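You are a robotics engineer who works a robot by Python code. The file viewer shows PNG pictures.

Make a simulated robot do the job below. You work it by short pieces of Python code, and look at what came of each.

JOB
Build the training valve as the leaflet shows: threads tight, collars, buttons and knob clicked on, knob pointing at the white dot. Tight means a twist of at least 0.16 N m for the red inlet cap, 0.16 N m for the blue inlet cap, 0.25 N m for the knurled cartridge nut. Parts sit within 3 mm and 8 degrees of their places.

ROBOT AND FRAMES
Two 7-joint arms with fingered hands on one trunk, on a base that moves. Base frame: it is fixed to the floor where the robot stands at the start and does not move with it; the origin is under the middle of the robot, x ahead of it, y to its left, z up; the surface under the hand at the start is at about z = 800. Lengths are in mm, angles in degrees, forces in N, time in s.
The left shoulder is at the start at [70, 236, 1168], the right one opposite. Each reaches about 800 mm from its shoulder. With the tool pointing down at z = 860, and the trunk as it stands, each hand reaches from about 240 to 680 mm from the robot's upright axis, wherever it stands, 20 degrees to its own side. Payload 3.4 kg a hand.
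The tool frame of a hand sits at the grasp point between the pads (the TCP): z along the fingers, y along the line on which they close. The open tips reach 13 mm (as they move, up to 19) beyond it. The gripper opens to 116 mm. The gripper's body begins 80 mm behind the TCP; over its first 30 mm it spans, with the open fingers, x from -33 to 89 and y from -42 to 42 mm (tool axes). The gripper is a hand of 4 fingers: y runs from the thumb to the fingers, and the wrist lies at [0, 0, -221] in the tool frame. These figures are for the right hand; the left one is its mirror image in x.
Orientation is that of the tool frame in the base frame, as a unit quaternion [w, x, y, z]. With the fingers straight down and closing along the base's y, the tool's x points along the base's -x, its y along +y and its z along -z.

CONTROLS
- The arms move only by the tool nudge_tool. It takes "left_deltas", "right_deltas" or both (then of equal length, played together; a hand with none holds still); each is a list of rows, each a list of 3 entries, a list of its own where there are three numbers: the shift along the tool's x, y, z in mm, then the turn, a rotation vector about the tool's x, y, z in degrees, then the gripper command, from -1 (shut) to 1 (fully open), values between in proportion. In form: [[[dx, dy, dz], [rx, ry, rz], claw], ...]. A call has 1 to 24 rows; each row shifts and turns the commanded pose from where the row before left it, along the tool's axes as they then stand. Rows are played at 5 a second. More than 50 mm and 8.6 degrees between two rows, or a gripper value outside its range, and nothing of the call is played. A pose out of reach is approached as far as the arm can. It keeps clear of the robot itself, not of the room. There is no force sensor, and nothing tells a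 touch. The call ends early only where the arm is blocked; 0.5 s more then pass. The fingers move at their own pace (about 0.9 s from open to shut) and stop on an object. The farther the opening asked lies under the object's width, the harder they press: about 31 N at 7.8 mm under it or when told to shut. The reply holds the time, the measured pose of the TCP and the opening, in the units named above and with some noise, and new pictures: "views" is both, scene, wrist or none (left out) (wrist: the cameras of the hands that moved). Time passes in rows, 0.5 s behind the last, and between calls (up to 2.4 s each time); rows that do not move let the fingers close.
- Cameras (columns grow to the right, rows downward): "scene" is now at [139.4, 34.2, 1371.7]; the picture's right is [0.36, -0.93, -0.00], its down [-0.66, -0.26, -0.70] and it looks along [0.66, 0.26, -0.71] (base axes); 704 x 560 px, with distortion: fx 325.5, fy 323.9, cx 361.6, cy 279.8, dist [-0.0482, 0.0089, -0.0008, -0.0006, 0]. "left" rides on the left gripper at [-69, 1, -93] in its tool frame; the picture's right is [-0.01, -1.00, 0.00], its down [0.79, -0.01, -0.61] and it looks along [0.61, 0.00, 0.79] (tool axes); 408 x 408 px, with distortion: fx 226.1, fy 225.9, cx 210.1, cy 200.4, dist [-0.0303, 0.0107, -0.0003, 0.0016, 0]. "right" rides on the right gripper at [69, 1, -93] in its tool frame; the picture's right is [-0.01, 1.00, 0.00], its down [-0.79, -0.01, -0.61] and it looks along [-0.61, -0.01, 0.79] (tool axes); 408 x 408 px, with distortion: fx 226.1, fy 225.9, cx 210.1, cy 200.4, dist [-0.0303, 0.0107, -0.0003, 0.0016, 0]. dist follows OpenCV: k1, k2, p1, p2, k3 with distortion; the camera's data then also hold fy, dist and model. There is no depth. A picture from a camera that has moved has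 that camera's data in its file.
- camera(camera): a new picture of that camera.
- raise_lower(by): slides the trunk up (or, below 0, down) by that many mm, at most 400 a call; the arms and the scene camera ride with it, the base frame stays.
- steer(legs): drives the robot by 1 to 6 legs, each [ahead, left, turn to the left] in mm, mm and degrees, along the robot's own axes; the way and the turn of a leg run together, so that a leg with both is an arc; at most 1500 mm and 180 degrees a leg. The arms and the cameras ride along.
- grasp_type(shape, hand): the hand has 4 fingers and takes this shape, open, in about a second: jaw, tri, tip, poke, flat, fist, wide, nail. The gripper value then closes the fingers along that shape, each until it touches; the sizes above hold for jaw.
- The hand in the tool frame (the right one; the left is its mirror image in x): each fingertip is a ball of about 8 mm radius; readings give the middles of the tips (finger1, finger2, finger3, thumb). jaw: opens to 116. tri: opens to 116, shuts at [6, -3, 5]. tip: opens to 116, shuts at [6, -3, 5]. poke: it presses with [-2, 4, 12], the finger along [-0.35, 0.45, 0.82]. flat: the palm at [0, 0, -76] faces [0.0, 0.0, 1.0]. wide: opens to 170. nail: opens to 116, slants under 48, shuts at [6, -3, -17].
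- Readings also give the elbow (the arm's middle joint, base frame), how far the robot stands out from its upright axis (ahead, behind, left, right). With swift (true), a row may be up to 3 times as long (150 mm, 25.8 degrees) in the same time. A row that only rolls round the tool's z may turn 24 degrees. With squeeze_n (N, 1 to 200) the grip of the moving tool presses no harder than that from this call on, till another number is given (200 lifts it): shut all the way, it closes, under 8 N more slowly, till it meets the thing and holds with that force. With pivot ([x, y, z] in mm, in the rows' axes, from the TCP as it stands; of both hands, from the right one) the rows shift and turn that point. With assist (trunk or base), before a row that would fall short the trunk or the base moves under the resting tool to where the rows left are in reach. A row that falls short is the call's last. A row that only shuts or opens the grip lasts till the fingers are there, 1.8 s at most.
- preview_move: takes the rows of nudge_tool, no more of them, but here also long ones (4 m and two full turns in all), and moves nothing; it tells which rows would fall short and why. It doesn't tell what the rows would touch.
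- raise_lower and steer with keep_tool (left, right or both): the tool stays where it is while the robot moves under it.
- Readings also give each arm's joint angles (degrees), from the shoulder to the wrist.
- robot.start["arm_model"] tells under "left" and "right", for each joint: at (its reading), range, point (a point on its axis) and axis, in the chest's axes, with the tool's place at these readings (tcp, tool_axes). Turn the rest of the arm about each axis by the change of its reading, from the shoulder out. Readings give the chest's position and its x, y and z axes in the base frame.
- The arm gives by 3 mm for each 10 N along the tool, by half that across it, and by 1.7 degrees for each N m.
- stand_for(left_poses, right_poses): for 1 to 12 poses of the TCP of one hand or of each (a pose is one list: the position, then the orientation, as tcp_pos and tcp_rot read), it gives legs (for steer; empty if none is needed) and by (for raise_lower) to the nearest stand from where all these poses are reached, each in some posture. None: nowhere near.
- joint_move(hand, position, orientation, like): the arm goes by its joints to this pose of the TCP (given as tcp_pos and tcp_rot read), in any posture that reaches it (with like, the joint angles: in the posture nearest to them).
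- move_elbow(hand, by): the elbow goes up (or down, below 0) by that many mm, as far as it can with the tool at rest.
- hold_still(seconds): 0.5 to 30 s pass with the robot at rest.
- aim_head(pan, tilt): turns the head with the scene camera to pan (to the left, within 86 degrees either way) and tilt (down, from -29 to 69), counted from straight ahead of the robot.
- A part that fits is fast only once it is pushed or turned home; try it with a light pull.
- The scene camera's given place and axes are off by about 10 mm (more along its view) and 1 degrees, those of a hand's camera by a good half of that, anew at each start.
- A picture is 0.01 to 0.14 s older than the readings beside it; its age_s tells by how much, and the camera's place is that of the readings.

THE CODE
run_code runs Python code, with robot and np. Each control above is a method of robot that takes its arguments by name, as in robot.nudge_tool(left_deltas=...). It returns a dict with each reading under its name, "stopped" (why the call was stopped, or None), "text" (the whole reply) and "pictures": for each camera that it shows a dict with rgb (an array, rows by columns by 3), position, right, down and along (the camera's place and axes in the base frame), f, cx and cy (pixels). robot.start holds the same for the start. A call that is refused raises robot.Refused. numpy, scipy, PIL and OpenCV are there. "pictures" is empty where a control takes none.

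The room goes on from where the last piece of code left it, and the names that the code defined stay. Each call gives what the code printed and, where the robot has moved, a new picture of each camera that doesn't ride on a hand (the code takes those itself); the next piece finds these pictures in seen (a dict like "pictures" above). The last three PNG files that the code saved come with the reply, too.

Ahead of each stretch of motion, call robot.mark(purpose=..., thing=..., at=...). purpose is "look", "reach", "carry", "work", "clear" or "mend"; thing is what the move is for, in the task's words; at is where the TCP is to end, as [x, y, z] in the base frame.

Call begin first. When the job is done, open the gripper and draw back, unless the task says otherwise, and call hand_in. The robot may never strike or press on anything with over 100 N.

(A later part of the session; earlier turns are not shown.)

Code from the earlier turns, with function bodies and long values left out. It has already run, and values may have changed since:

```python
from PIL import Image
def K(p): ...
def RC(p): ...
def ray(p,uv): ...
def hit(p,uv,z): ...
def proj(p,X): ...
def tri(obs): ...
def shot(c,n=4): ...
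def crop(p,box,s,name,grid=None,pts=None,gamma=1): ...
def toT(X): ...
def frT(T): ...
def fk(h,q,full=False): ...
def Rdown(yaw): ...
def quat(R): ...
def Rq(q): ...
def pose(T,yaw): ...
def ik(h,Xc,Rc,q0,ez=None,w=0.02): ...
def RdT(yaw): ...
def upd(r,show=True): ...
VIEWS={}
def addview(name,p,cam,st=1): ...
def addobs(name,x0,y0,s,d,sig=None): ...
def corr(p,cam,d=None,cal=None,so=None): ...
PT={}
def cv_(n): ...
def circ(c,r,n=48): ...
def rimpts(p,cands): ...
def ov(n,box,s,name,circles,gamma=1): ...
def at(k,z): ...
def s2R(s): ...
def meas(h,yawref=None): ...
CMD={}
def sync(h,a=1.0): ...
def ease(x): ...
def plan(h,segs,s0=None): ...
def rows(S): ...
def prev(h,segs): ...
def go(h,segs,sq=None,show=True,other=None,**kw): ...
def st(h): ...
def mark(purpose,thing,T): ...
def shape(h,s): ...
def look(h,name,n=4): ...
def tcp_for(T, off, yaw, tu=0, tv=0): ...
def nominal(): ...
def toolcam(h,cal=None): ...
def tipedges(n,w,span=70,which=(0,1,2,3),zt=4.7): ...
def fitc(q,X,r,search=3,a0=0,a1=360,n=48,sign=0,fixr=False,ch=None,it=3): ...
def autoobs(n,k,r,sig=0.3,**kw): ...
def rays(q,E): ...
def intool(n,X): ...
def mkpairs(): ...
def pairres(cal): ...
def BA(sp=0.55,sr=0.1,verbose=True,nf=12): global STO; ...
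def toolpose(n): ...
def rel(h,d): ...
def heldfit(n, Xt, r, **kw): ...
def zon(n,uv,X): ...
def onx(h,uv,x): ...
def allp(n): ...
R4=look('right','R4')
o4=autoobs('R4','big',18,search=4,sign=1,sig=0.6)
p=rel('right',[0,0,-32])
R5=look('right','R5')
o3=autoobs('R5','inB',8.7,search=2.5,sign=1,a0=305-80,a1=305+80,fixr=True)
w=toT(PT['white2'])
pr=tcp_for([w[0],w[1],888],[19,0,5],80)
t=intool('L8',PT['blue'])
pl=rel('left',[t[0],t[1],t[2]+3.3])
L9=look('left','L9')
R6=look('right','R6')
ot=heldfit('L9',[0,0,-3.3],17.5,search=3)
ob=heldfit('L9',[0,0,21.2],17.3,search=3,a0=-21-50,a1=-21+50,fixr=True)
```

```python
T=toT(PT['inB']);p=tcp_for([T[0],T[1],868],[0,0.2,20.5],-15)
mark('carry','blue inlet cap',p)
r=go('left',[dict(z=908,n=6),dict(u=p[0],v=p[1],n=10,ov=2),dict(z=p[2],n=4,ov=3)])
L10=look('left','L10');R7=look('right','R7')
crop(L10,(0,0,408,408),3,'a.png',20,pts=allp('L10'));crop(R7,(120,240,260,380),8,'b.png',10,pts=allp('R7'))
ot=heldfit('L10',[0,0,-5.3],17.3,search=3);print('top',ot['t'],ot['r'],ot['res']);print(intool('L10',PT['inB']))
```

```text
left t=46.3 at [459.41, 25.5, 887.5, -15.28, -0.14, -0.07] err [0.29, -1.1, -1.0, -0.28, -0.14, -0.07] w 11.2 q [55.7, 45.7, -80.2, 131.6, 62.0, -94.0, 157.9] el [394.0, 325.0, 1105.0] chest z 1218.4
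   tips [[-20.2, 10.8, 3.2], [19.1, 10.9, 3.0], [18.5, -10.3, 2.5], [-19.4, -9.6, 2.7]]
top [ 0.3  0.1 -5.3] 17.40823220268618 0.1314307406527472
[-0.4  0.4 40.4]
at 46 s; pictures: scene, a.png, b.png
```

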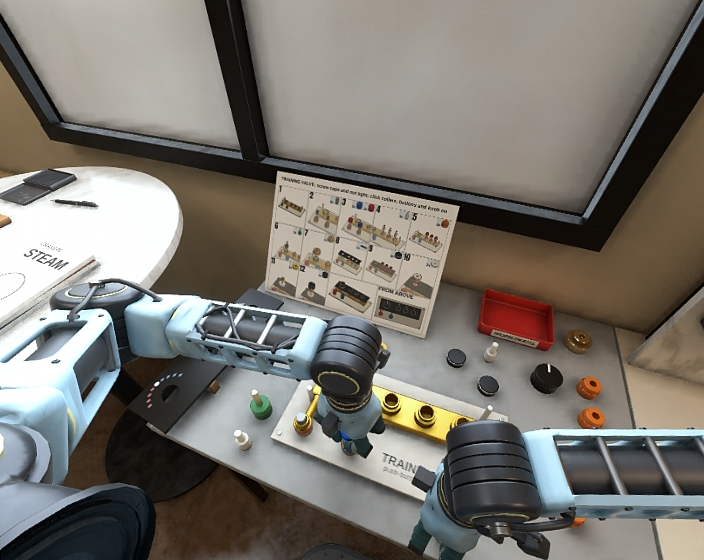

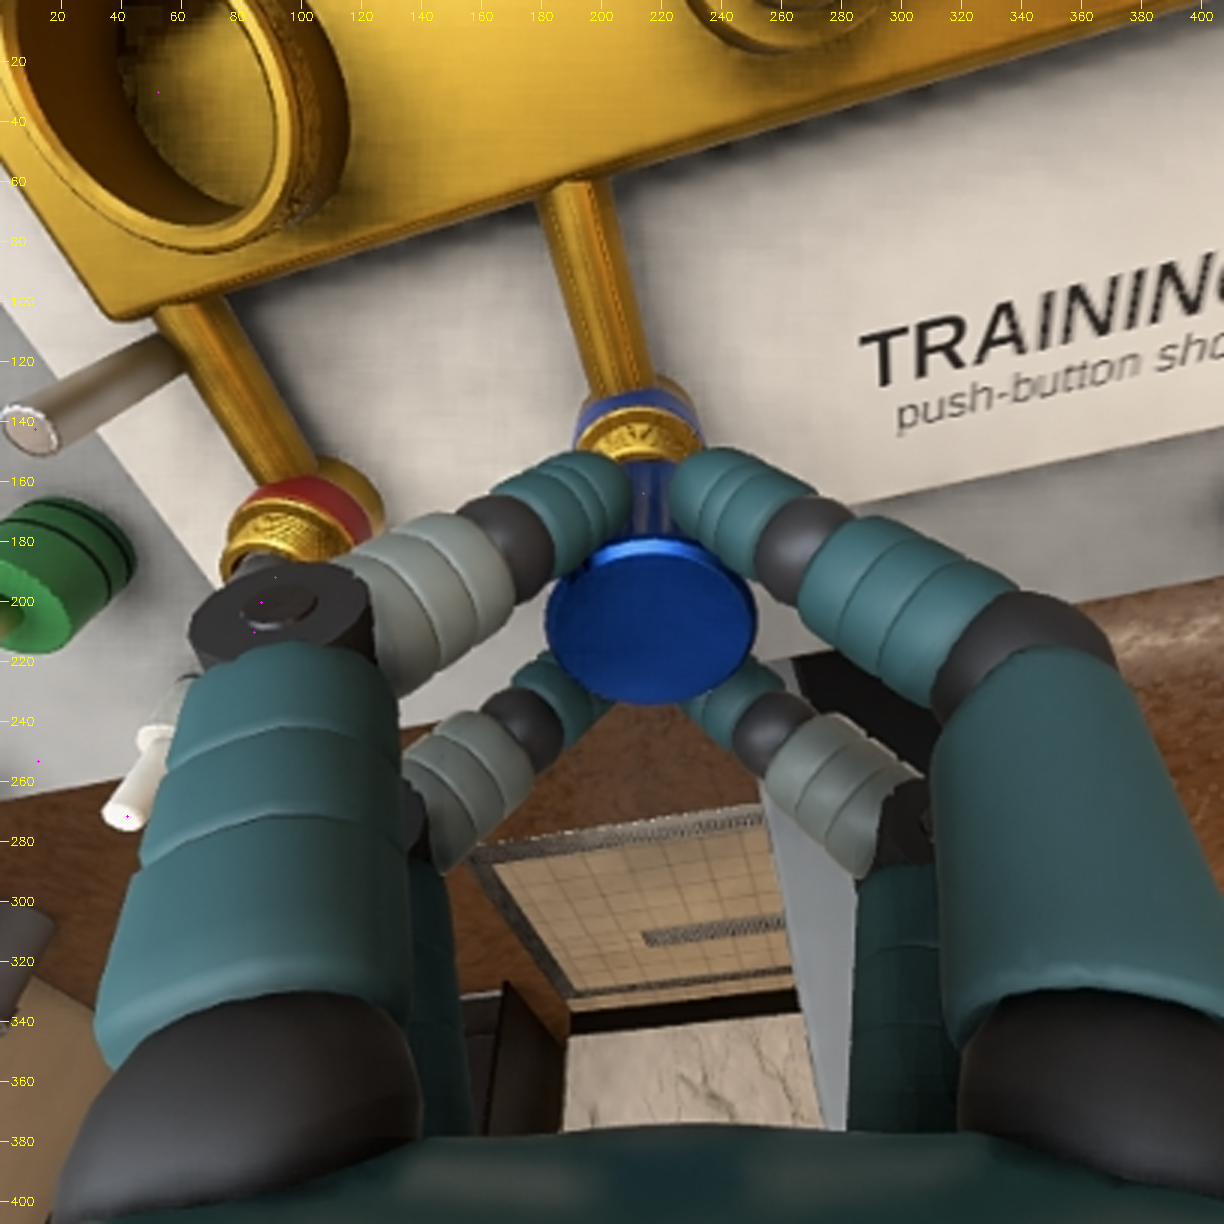

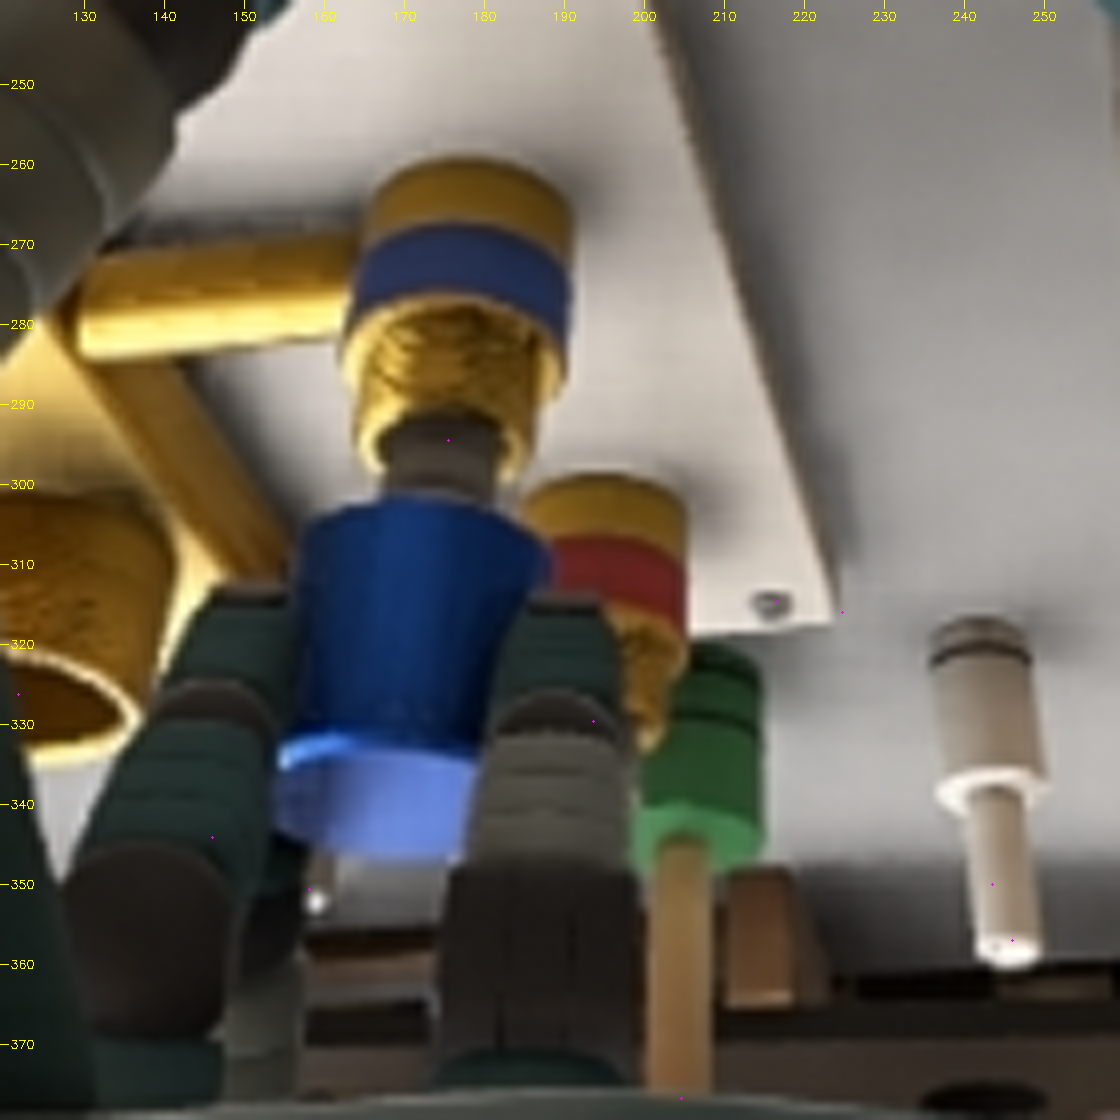

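```python
o4=autoobs('L10','big',18,search=3,sign=1,sig=0.5);o2=autoobs('L10','pFL',4.8,search=3,sig=.5)
addobs('L10',0,0,3,dict(white1=(123,816)),0.5)
addobs('R7',120,240,8,dict(sFL=(772,605),bFL=(836,622),white1=(1009,950)),0.4)
o5=autoobs('R7','white2',5.7,search=3)
BA()
print(intool('L10',PT['inB']),toolpose('L10')[0],CMD['left'],toT(PT['inB']))
def cylfit(n,X,zs,r,side=None,**kw):
    out=[]
    for z in zs: out.append(proj(cv_(n),circ([X[0],X[1],z],r,60)))
    return np.concatenate(out)
tp=frT(toolpose('L10')[0])
pts=np.r_[cylfit('R7',PT['inB'],[811,837.5],16),cylfit('R7',PT['inB'],[849.6],12.5),cylfit('R7',tp,[tp[2]-20.4,tp[2]+5.3],17.4)]
crop(R7,(130,245,220,355),10,'b.png',10,pts=pts)
crop(L10,(180,110,250,180),12,'a.png',10,pts=cylfit('L10',PT['inB'],[811,837.5],16))
```

```text
L10 big T [546.62, 82.2, 853.36] r 18.27 res 0.10 was [546.2  81.5 853.4]
L10 pFL T [508.97, 125.93, 868.6] r 4.37 res 0.08 was [508.8 124.9 868.6]
R7 white2 T [389.87, -150.59, 857.38] r 5.52 res 0.11 was [ 388.6 -151.1  857.4]
L1 rms 0.34 vd [0.21, -0.33, -0.35, -0.02, -0.12, -0.03] {'big': [-0.2, 1.5]}
R5 rms 0.44 vd [-0.52, -0.03, 0.12, -0.0, 0.04, 0.01] {}
L10 rms 0.15 vd [0.01, -0.4, -0.14, -0.03, 0.01, 0.03] {}
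R7 rms 0.17 vd [-0.44, -0.24, -0.29, -0.08, 0.01, 0.02] {}
scene [0.99, 3.79, 1.94, 0.23, 0.61, -0.14] sd [1.47, 1.51, 0.98, 0.15, 0.14, 0.11]
left [-4.14, -2.21, -1.85, 0.2, 0.66, -0.24] sd [0.35, 0.35, 0.62, 0.12, 0.12, 0.1]
right [2.83, 0.86, 3.93, -0.14, -0.06, -0.08] sd [0.41, 0.36, 0.56, 0.12, 0.13, 0.09]
{0: array([ 0. , -0.3, -0. ])}
[-0.6  1.1 40.1] [458.4  26.  888.9] [459.1  26.6 888.5 -15.    0.    0.    0. ] [459.3  26.9 848.8]
at 46 s; pictures: b.png, a.png
```

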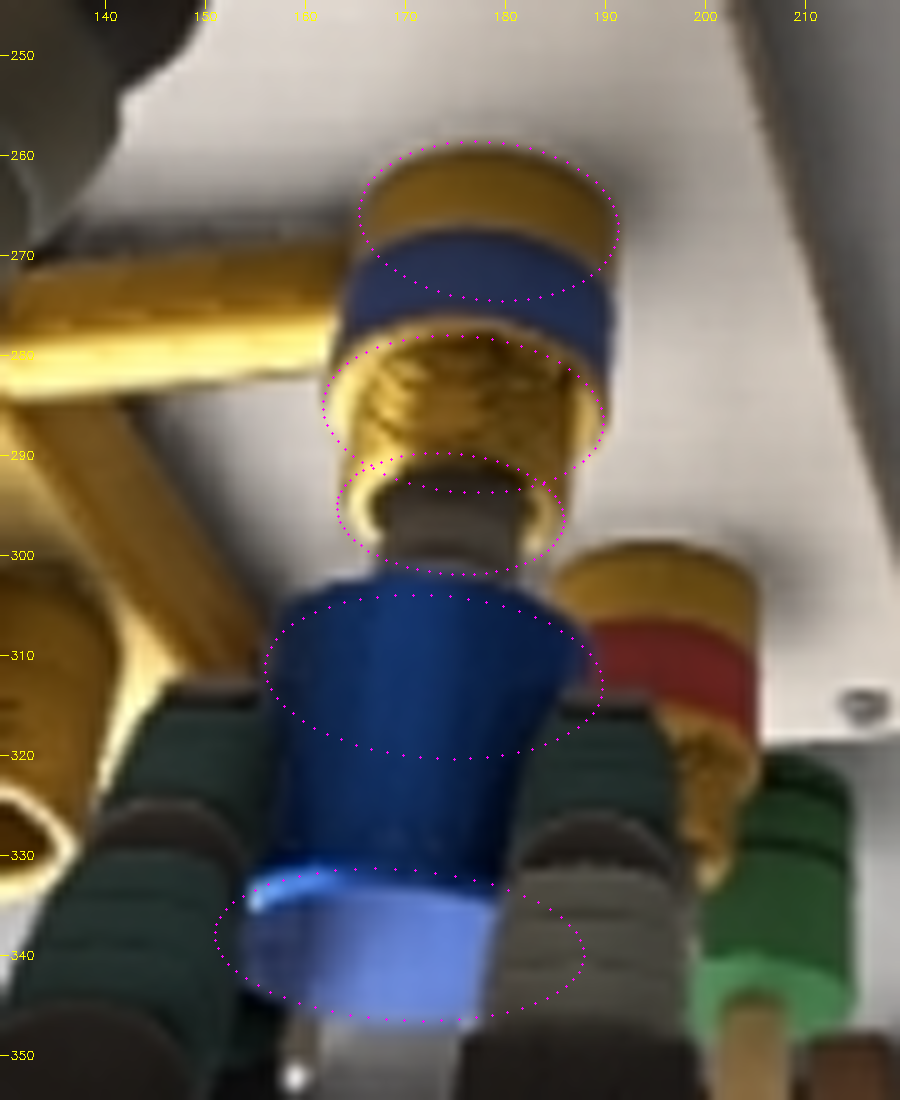

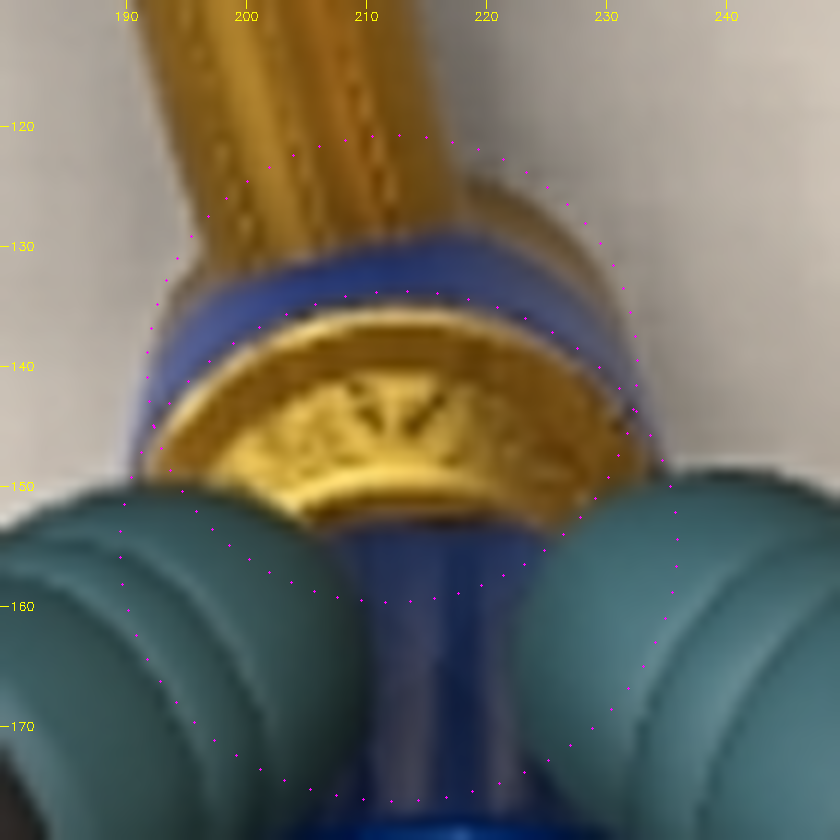

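```python
p=rel('left',[-0.7,0.9,22]);mark('carry','blue inlet cap',p)
r=go('left',[dict(u=p[0],v=p[1],n=2),dict(z=p[2],n=8,ov=2)])
def side(name,box=(130,245,220,355),s=8):
    p=shot('right',3);return crop(p,box,s,name,10),p
def two(name,box=(130,245,220,355),lbox=(160,110,270,245)):
    a,pr=side(None,box);pl=shot('left',3);b=crop(pl,lbox,6,None,10)
    H=max(a.shape[0],b.shape[0]);pad=lambda x:np.pad(x,((0,H-x.shape[0]),(0,0),(0,0)))
    Image.fromarray(np.hstack([pad(a),pad(b)])).save(name);return pl,pr
pl,pr=two('a.png')
```

```text
left t=48.6 at [458.19, 26.51, 866.2, -15.28, -0.14, -0.07] err [-1.83, -0.78, -0.3, -0.28, -0.14, -0.07] w 10.6 q [53.5, 45.5, -82.1, 129.5, 58.6, -91.5, 156.8] el [394.0, 324.0, 1098.0] chest z 1218.4
   tips [[-20.2, 10.8, 3.2], [19.1, 10.9, 3.0], [18.5, -10.3, 2.5], [-19.1, -10.0, 2.9]]
at 49 s; pictures: scene, a.png
```

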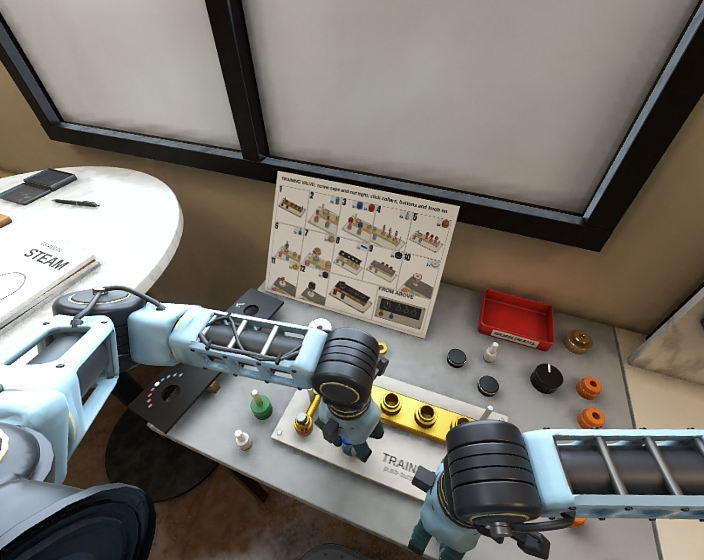

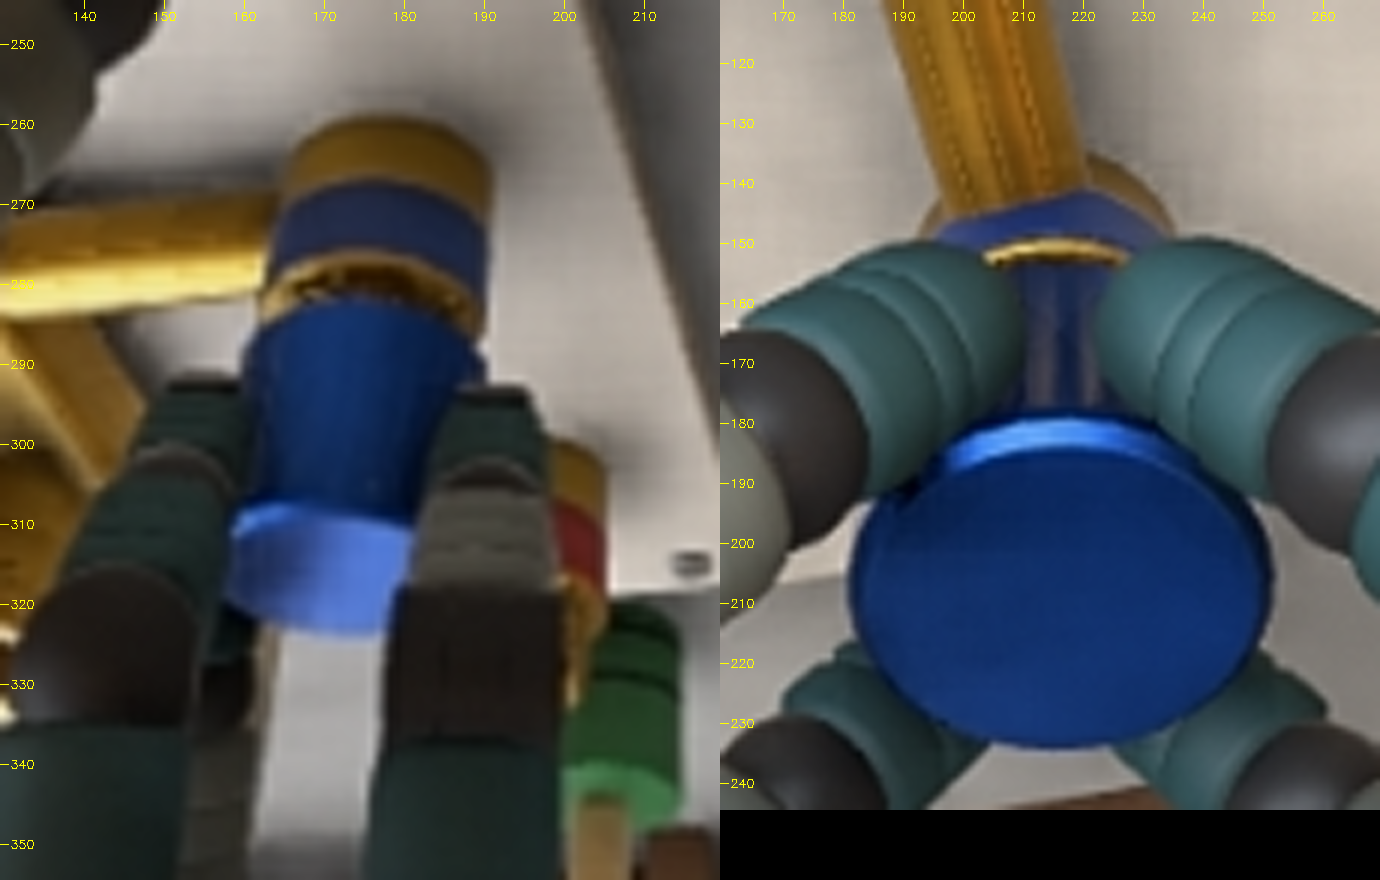

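```python
def edge_v(p,u0,u1,v0,v1,ch=(1,1,1),sg=1):
    a=p['rgb'].astype(float)[v0:v1,u0:u1]@np.array(ch,float);pr=a.mean(1);g=np.diff(pr)*sg;j=np.argmax(g)
    w=np.clip(g[max(0,j-1):j+2],0,None);return v0+max(0,j-1)+.5+(w*np.arange(len(w))).sum()/w.sum()
def capz(pr): return round(edge_v(pr,172,177,310,332,(-1,0,1),-1),2),round(edge_v(pr,172,177,273,288,(-1,0,1),1),2)
print(capz(pr))
p=rel('left',[0,0,4.5]);mark('carry','blue inlet cap',p)
r=go('left',[dict(p=p,n=3)])
pl,pr=two('a.png');print(capz(pr))
```

```text
(np.float64(323.65), np.float64(281.57))
left t=49.9 at [458.16, 26.41, 865.7, -15.28, -0.14, -0.07] err [-1.87, -0.87, 3.7, -0.28, -0.14, -0.07] w 10.8 q [53.4, 45.5, -82.1, 129.3, 58.5, -91.4, 156.6] el [394.0, 324.0, 1098.0] chest z 1218.7
   tips [[-20.2, 10.8, 3.2], [19.1, 10.9, 3.0], [18.5, -10.3, 2.5], [-19.1, -10.0, 2.9]]
(np.float64(323.67), np.float64(282.36))
at 50 s; pictures: scene, a.png
```

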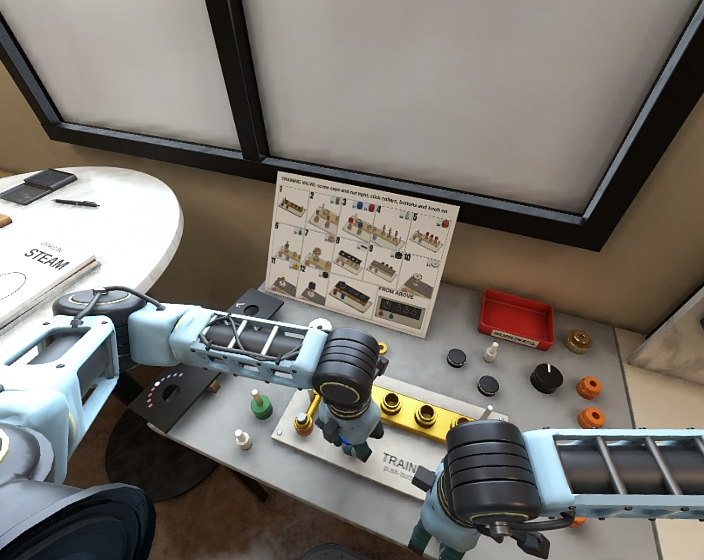

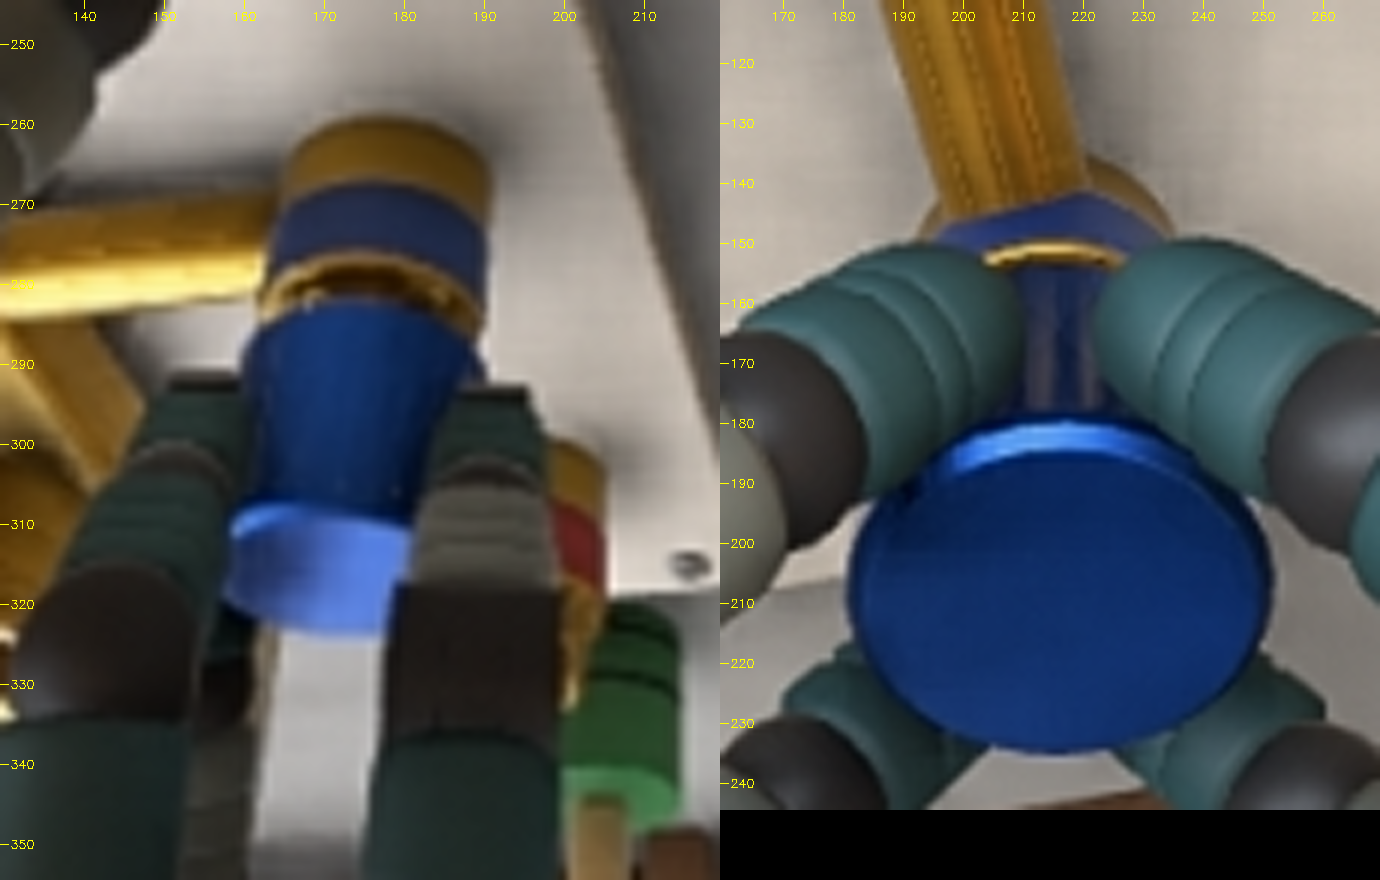

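```python
mark('work','blue inlet cap',CMD['left'])
r=go('left',[dict(dyaw=-180,n=13)])
pl,pr=two('a.png');print(capz(pr))
```

```text
left t=53.2 at [459.58, 27.04, 863.3, -195.16, 0.0, 0.0] err [-0.45, -0.25, 1.3, -0.16, 0.0, 0.0] w 11.7 q [75.0, 44.9, -103.3, 129.1, 66.2, -78.7, -17.0] el [423.0, 317.0, 1158.0] chest z 1219.0
   tips [[-20.2, 10.8, 3.2], [19.1, 10.9, 3.0], [18.5, -10.3, 2.5], [-19.1, -10.0, 2.9]]
(np.float64(323.4), np.float64(281.39))
at 53 s; pictures: scene, a.png
```

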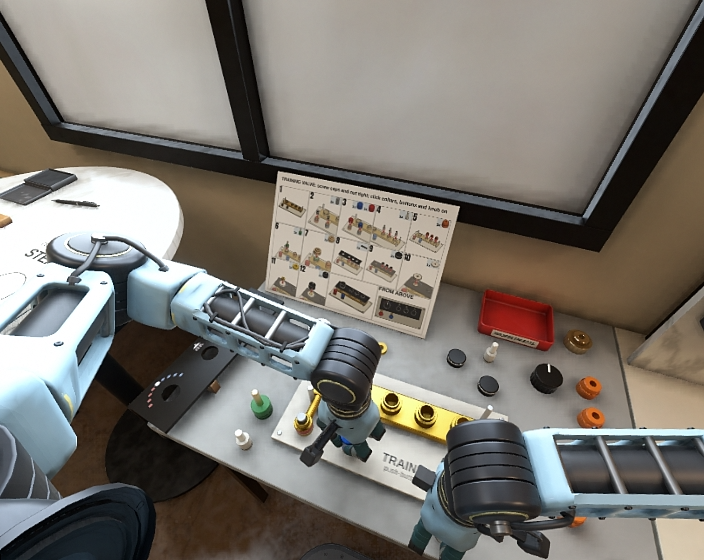

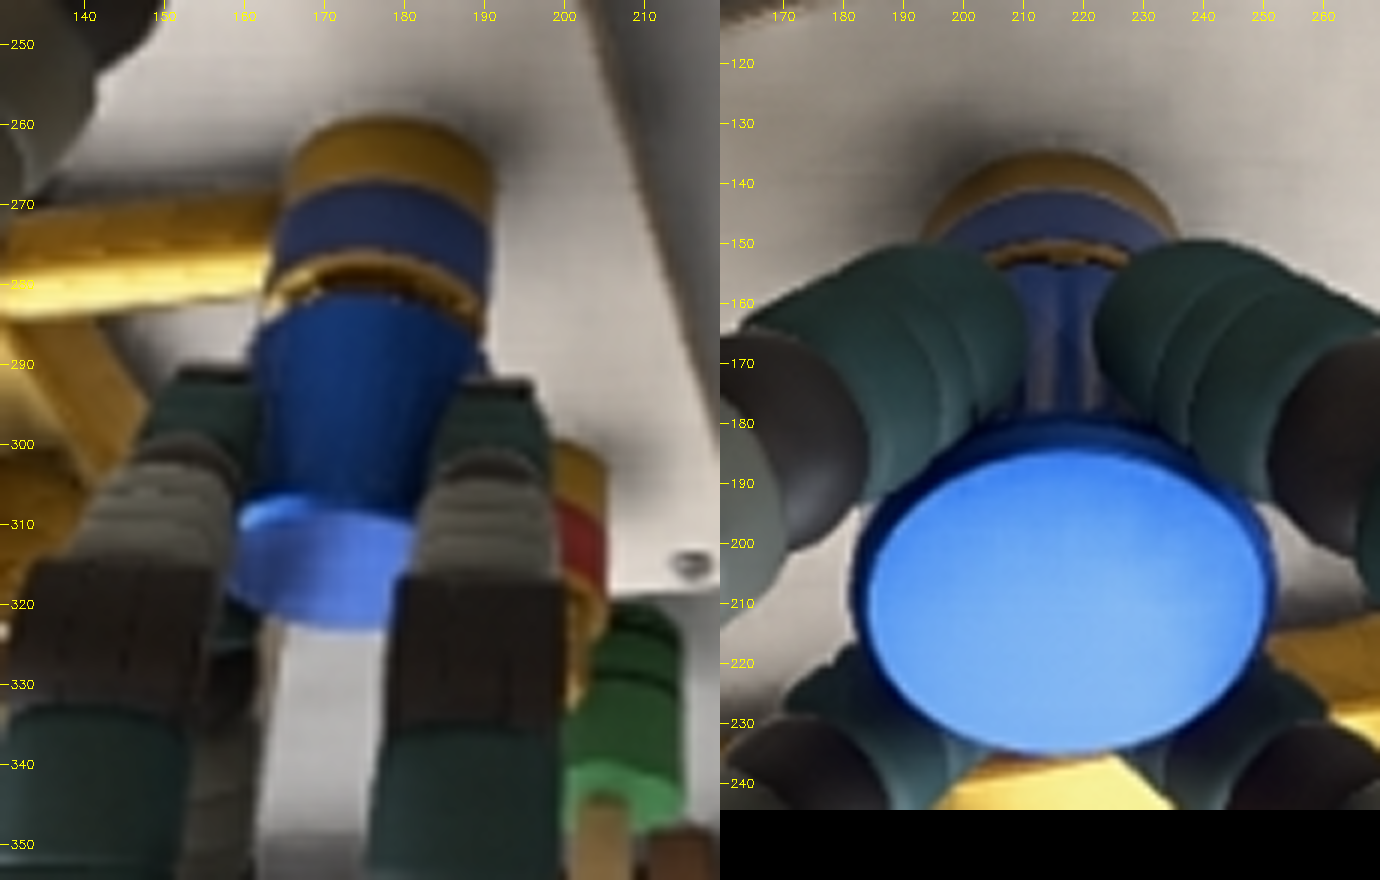

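```python
pl0,pr0=pl,pr
r=go('left',[dict(dyaw=-145,n=11)])
pl,pr=two('a.png');print(capz(pr),edge_v(pr,175,180,254,264,(-1,0,1),-1),edge_v(pr0,175,180,254,264,(-1,0,1),-1),edge_v(R7,175,180,254,264,(-1,0,1),-1))
```

```text
left t=56.1 at [459.62, 26.59, 862.8, -339.77, 0.12, 0.11] err [-0.41, -0.69, 0.8, 0.23, 0.12, 0.11] w 11.7 q [89.0, 40.6, -117.2, 128.8, 71.1, -69.4, -157.6] el [441.0, 307.0, 1203.0] chest z 1219.2
   tips [[-20.2, 10.8, 3.2], [19.1, 10.9, 3.0], [18.5, -10.3, 2.5], [-19.0, -8.4, 2.5]]
(np.float64(322.66), np.float64(280.54)) 259.5047619047619 259.4955947136564 259.54918032786884
at 56 s; pictures: scene, a.png
```

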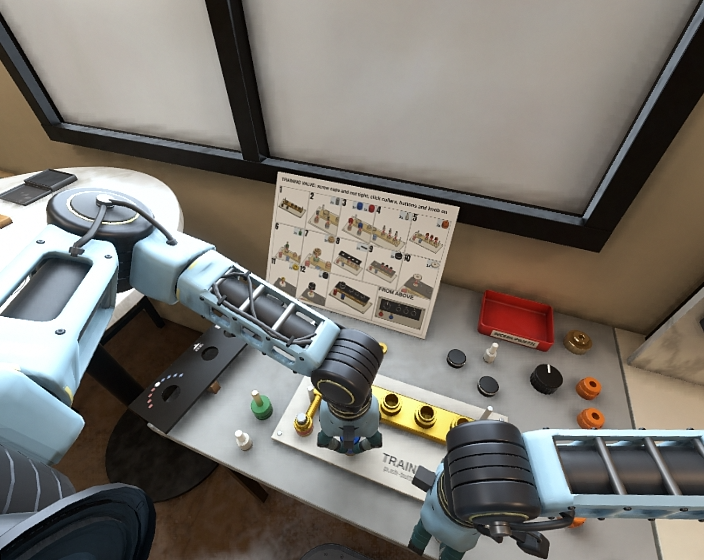

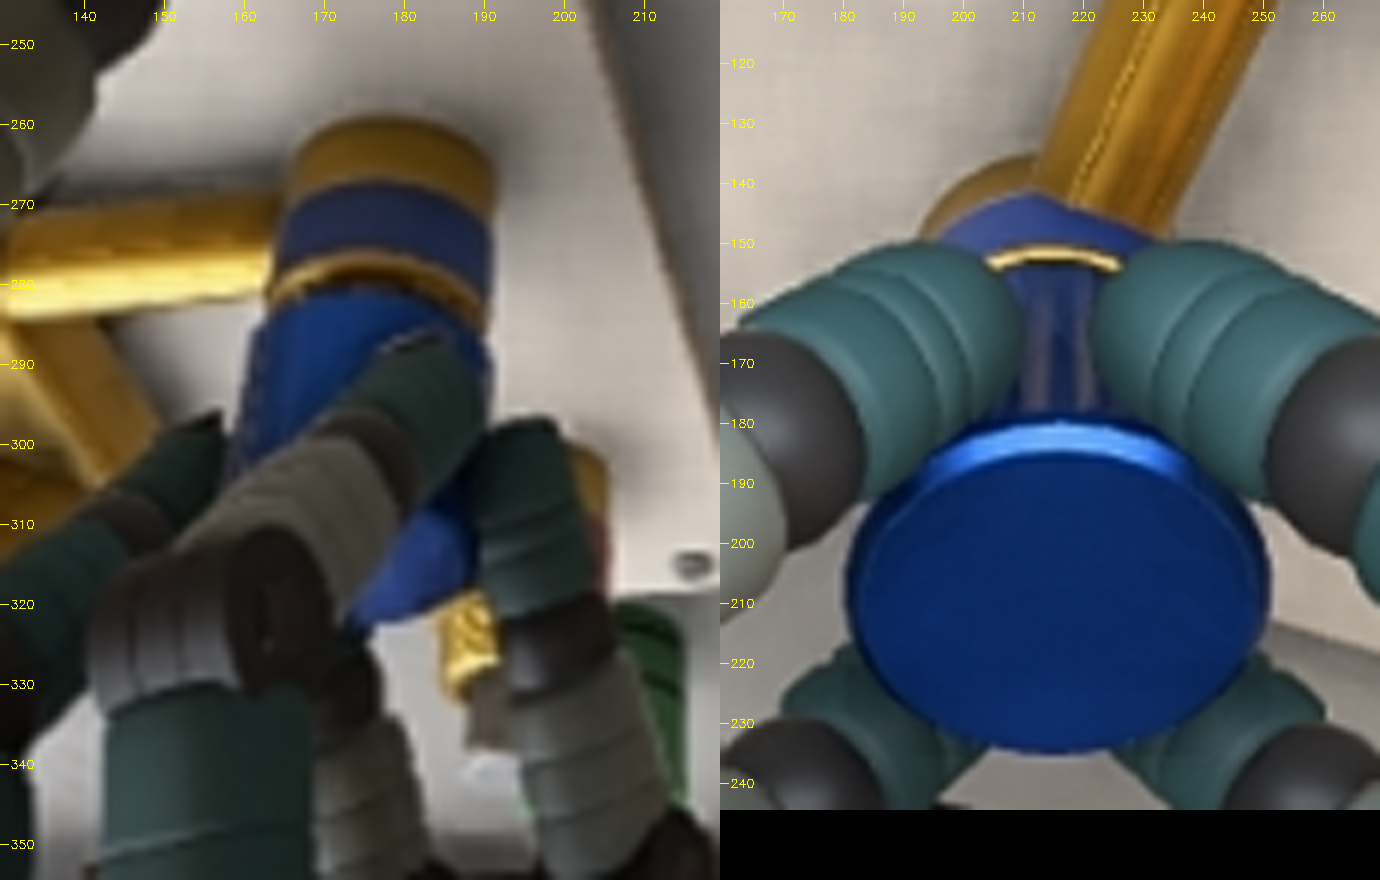

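```python
pl1=pl
r=go('left',[dict(dyaw=-12,n=3)])
pl,pr=two('a.png');print(capz(pr))
def strip(ps,name,box=(200,150,232,185),s=10): Image.fromarray(np.hstack([crop(p,box,s,None,5,gamma=.6) for p in ps])).save(name)
strip([L10,pl0,pl1,pl],'b.png')
```

```text
left t=57.4 at [458.31, 26.25, 864.2, -351.8, 0.01, 0.11] err [-1.72, -1.04, 2.2, 0.2, 0.01, 0.11] w 11.7 q [91.8, 40.0, -119.3, 129.2, 72.5, -67.6, -169.3] el [442.0, 306.0, 1209.0] chest z 1215.7
   tips [[-20.2, 10.8, 3.2], [19.1, 10.9, 3.0], [18.5, -10.3, 2.5], [-18.9, -10.4, 3.4]]
(np.float64(317.17), np.float64(280.65))
at 57 s; pictures: scene, a.png, b.png
```

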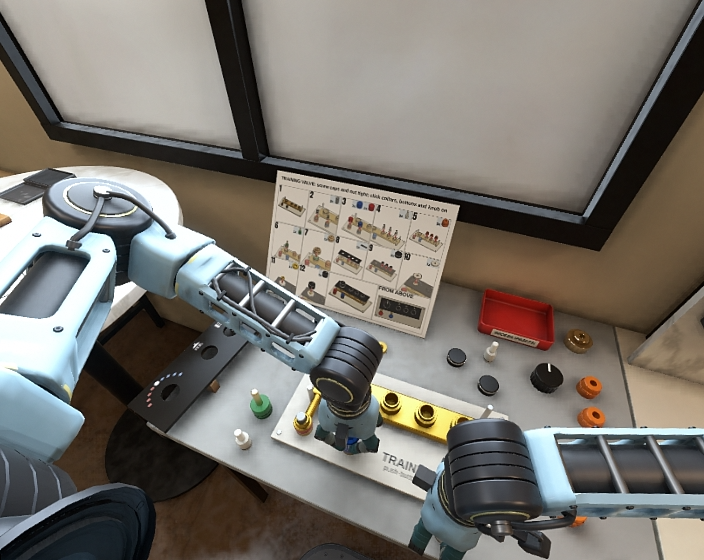

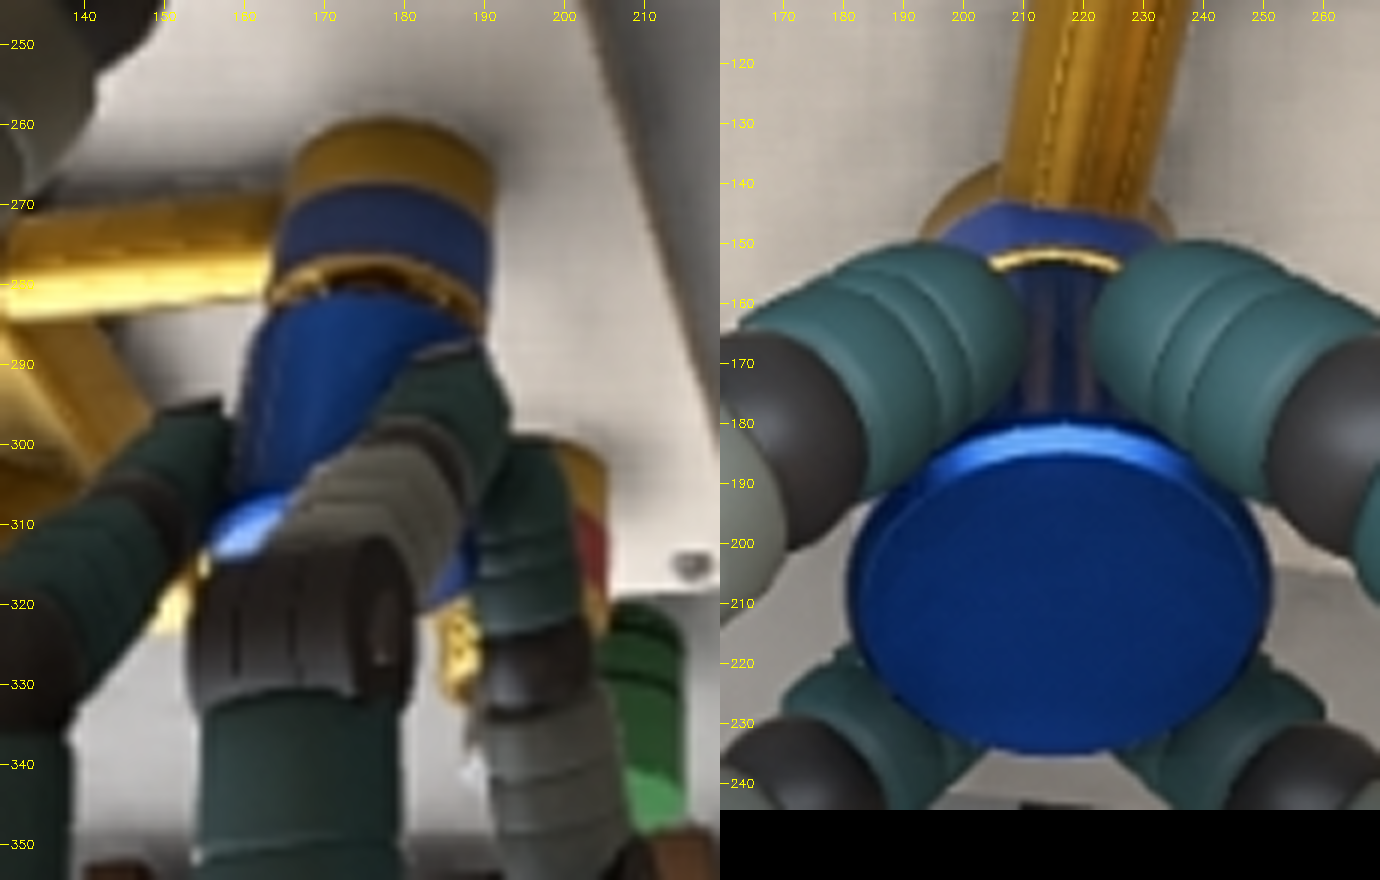

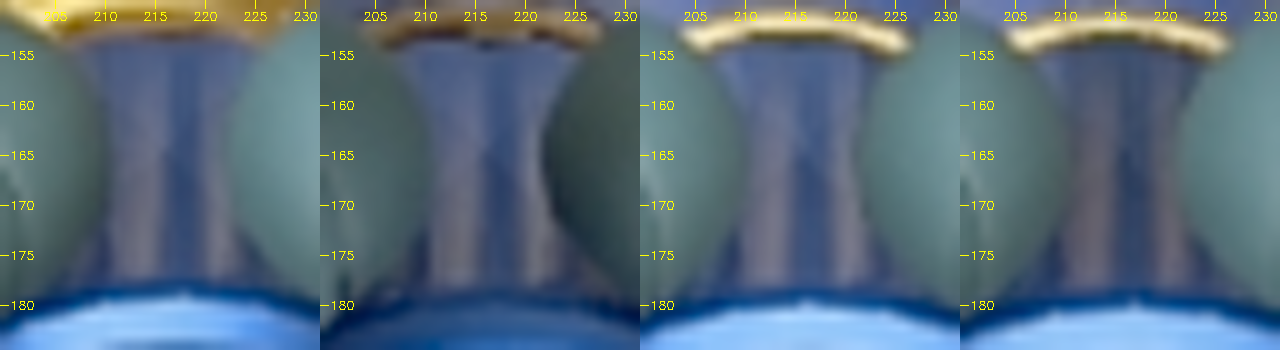

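```python
mark('work','blue inlet cap',CMD['left'])
r=go('left',[dict(dz=5.5,n=3)])
pl,pr=two('a.png');print(capz(pr))
```

```text
left t=58.7 at [460.04, 26.0, 863.1, -351.8, 0.04, 0.34] err [0.01, -1.28, -4.4, 0.2, 0.04, 0.34] w 11.5 q [92.0, 39.9, -119.2, 129.3, 72.8, -67.9, -169.2] el [442.0, 305.0, 1211.0] chest z 1216.0
   tips [[-20.2, 10.8, 3.2], [19.1, 10.9, 3.0], [18.5, -10.3, 2.5], [-18.9, -10.4, 3.4]]
(np.float64(316.5), np.float64(280.54))
at 59 s; pictures: scene, a.png
```

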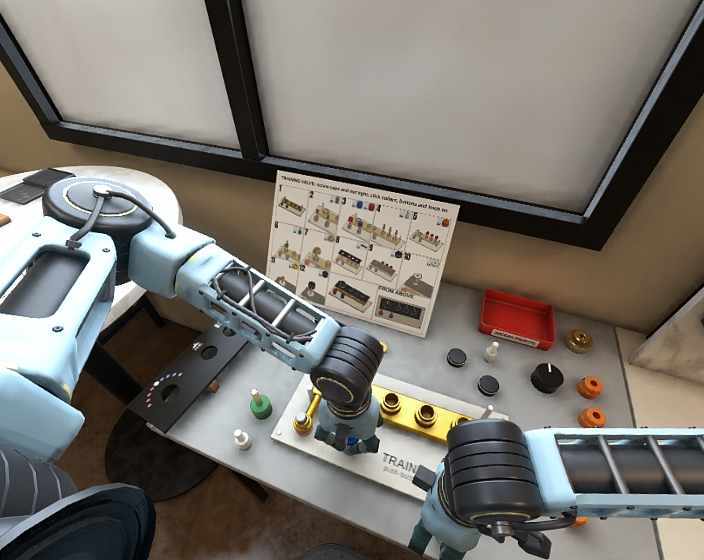

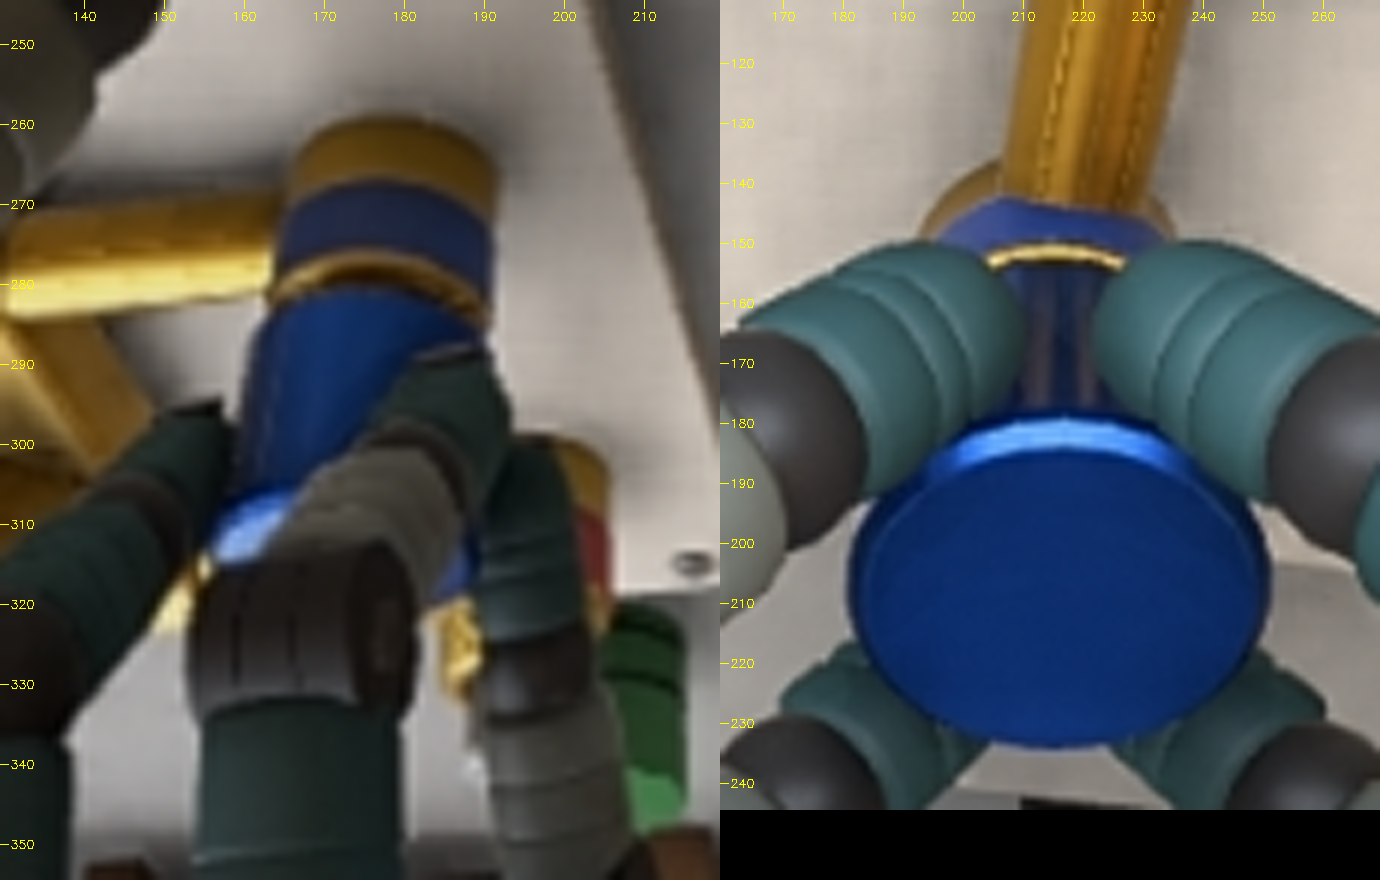

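```python
mark('work','blue inlet cap',CMD['left'])
r=go('left',[dict(z=863,n=2),dict(w=34,n=1),dict(yaw=-15,n=23)],show=False)
r=go('left',[dict(w=0,n=1),dict(n=1)],sq=15)
pa=shot('left',3)
r=go('left',[dict(dyaw=-120,n=9)])
pl,pr=two('a.png');print(capz(pr))
strip([pa,pl],'b.png')
```

```text
left t=67.7 at [461.79, 27.46, 861.5, -15.04, 0.07, 0.22] err [1.76, 0.18, -1.5, -0.04, 0.07, 0.22] w 11.4 q [54.3, 45.4, -83.3, 128.7, 58.8, -90.6, 157.0] el [394.0, 323.0, 1097.0] chest z 1217.3
   tips [[-19.6, 7.5, 4.1], [19.1, 14.1, 3.7], [19.9, -16.4, 3.6], [-19.0, -6.6, 1.8]]
left t=70.2 at [458.55, 23.58, 861.0, -135.02, 0.11, 0.02] err [-1.48, -3.71, -2.0, -0.02, 0.11, 0.02] w 9.9 q [68.6, 45.2, -97.6, 128.9, 63.6, -82.4, 41.8] el [413.0, 321.0, 1137.0] chest z 1219.0
   tips [[-19.6, 7.5, 4.1], [17.9, 12.9, 3.7], [19.9, -16.4, 3.6], [-20.0, -6.4, 1.6]]
(np.float64(322.52), np.float64(280.44))
at 70 s; pictures: scene, a.png, b.png
```

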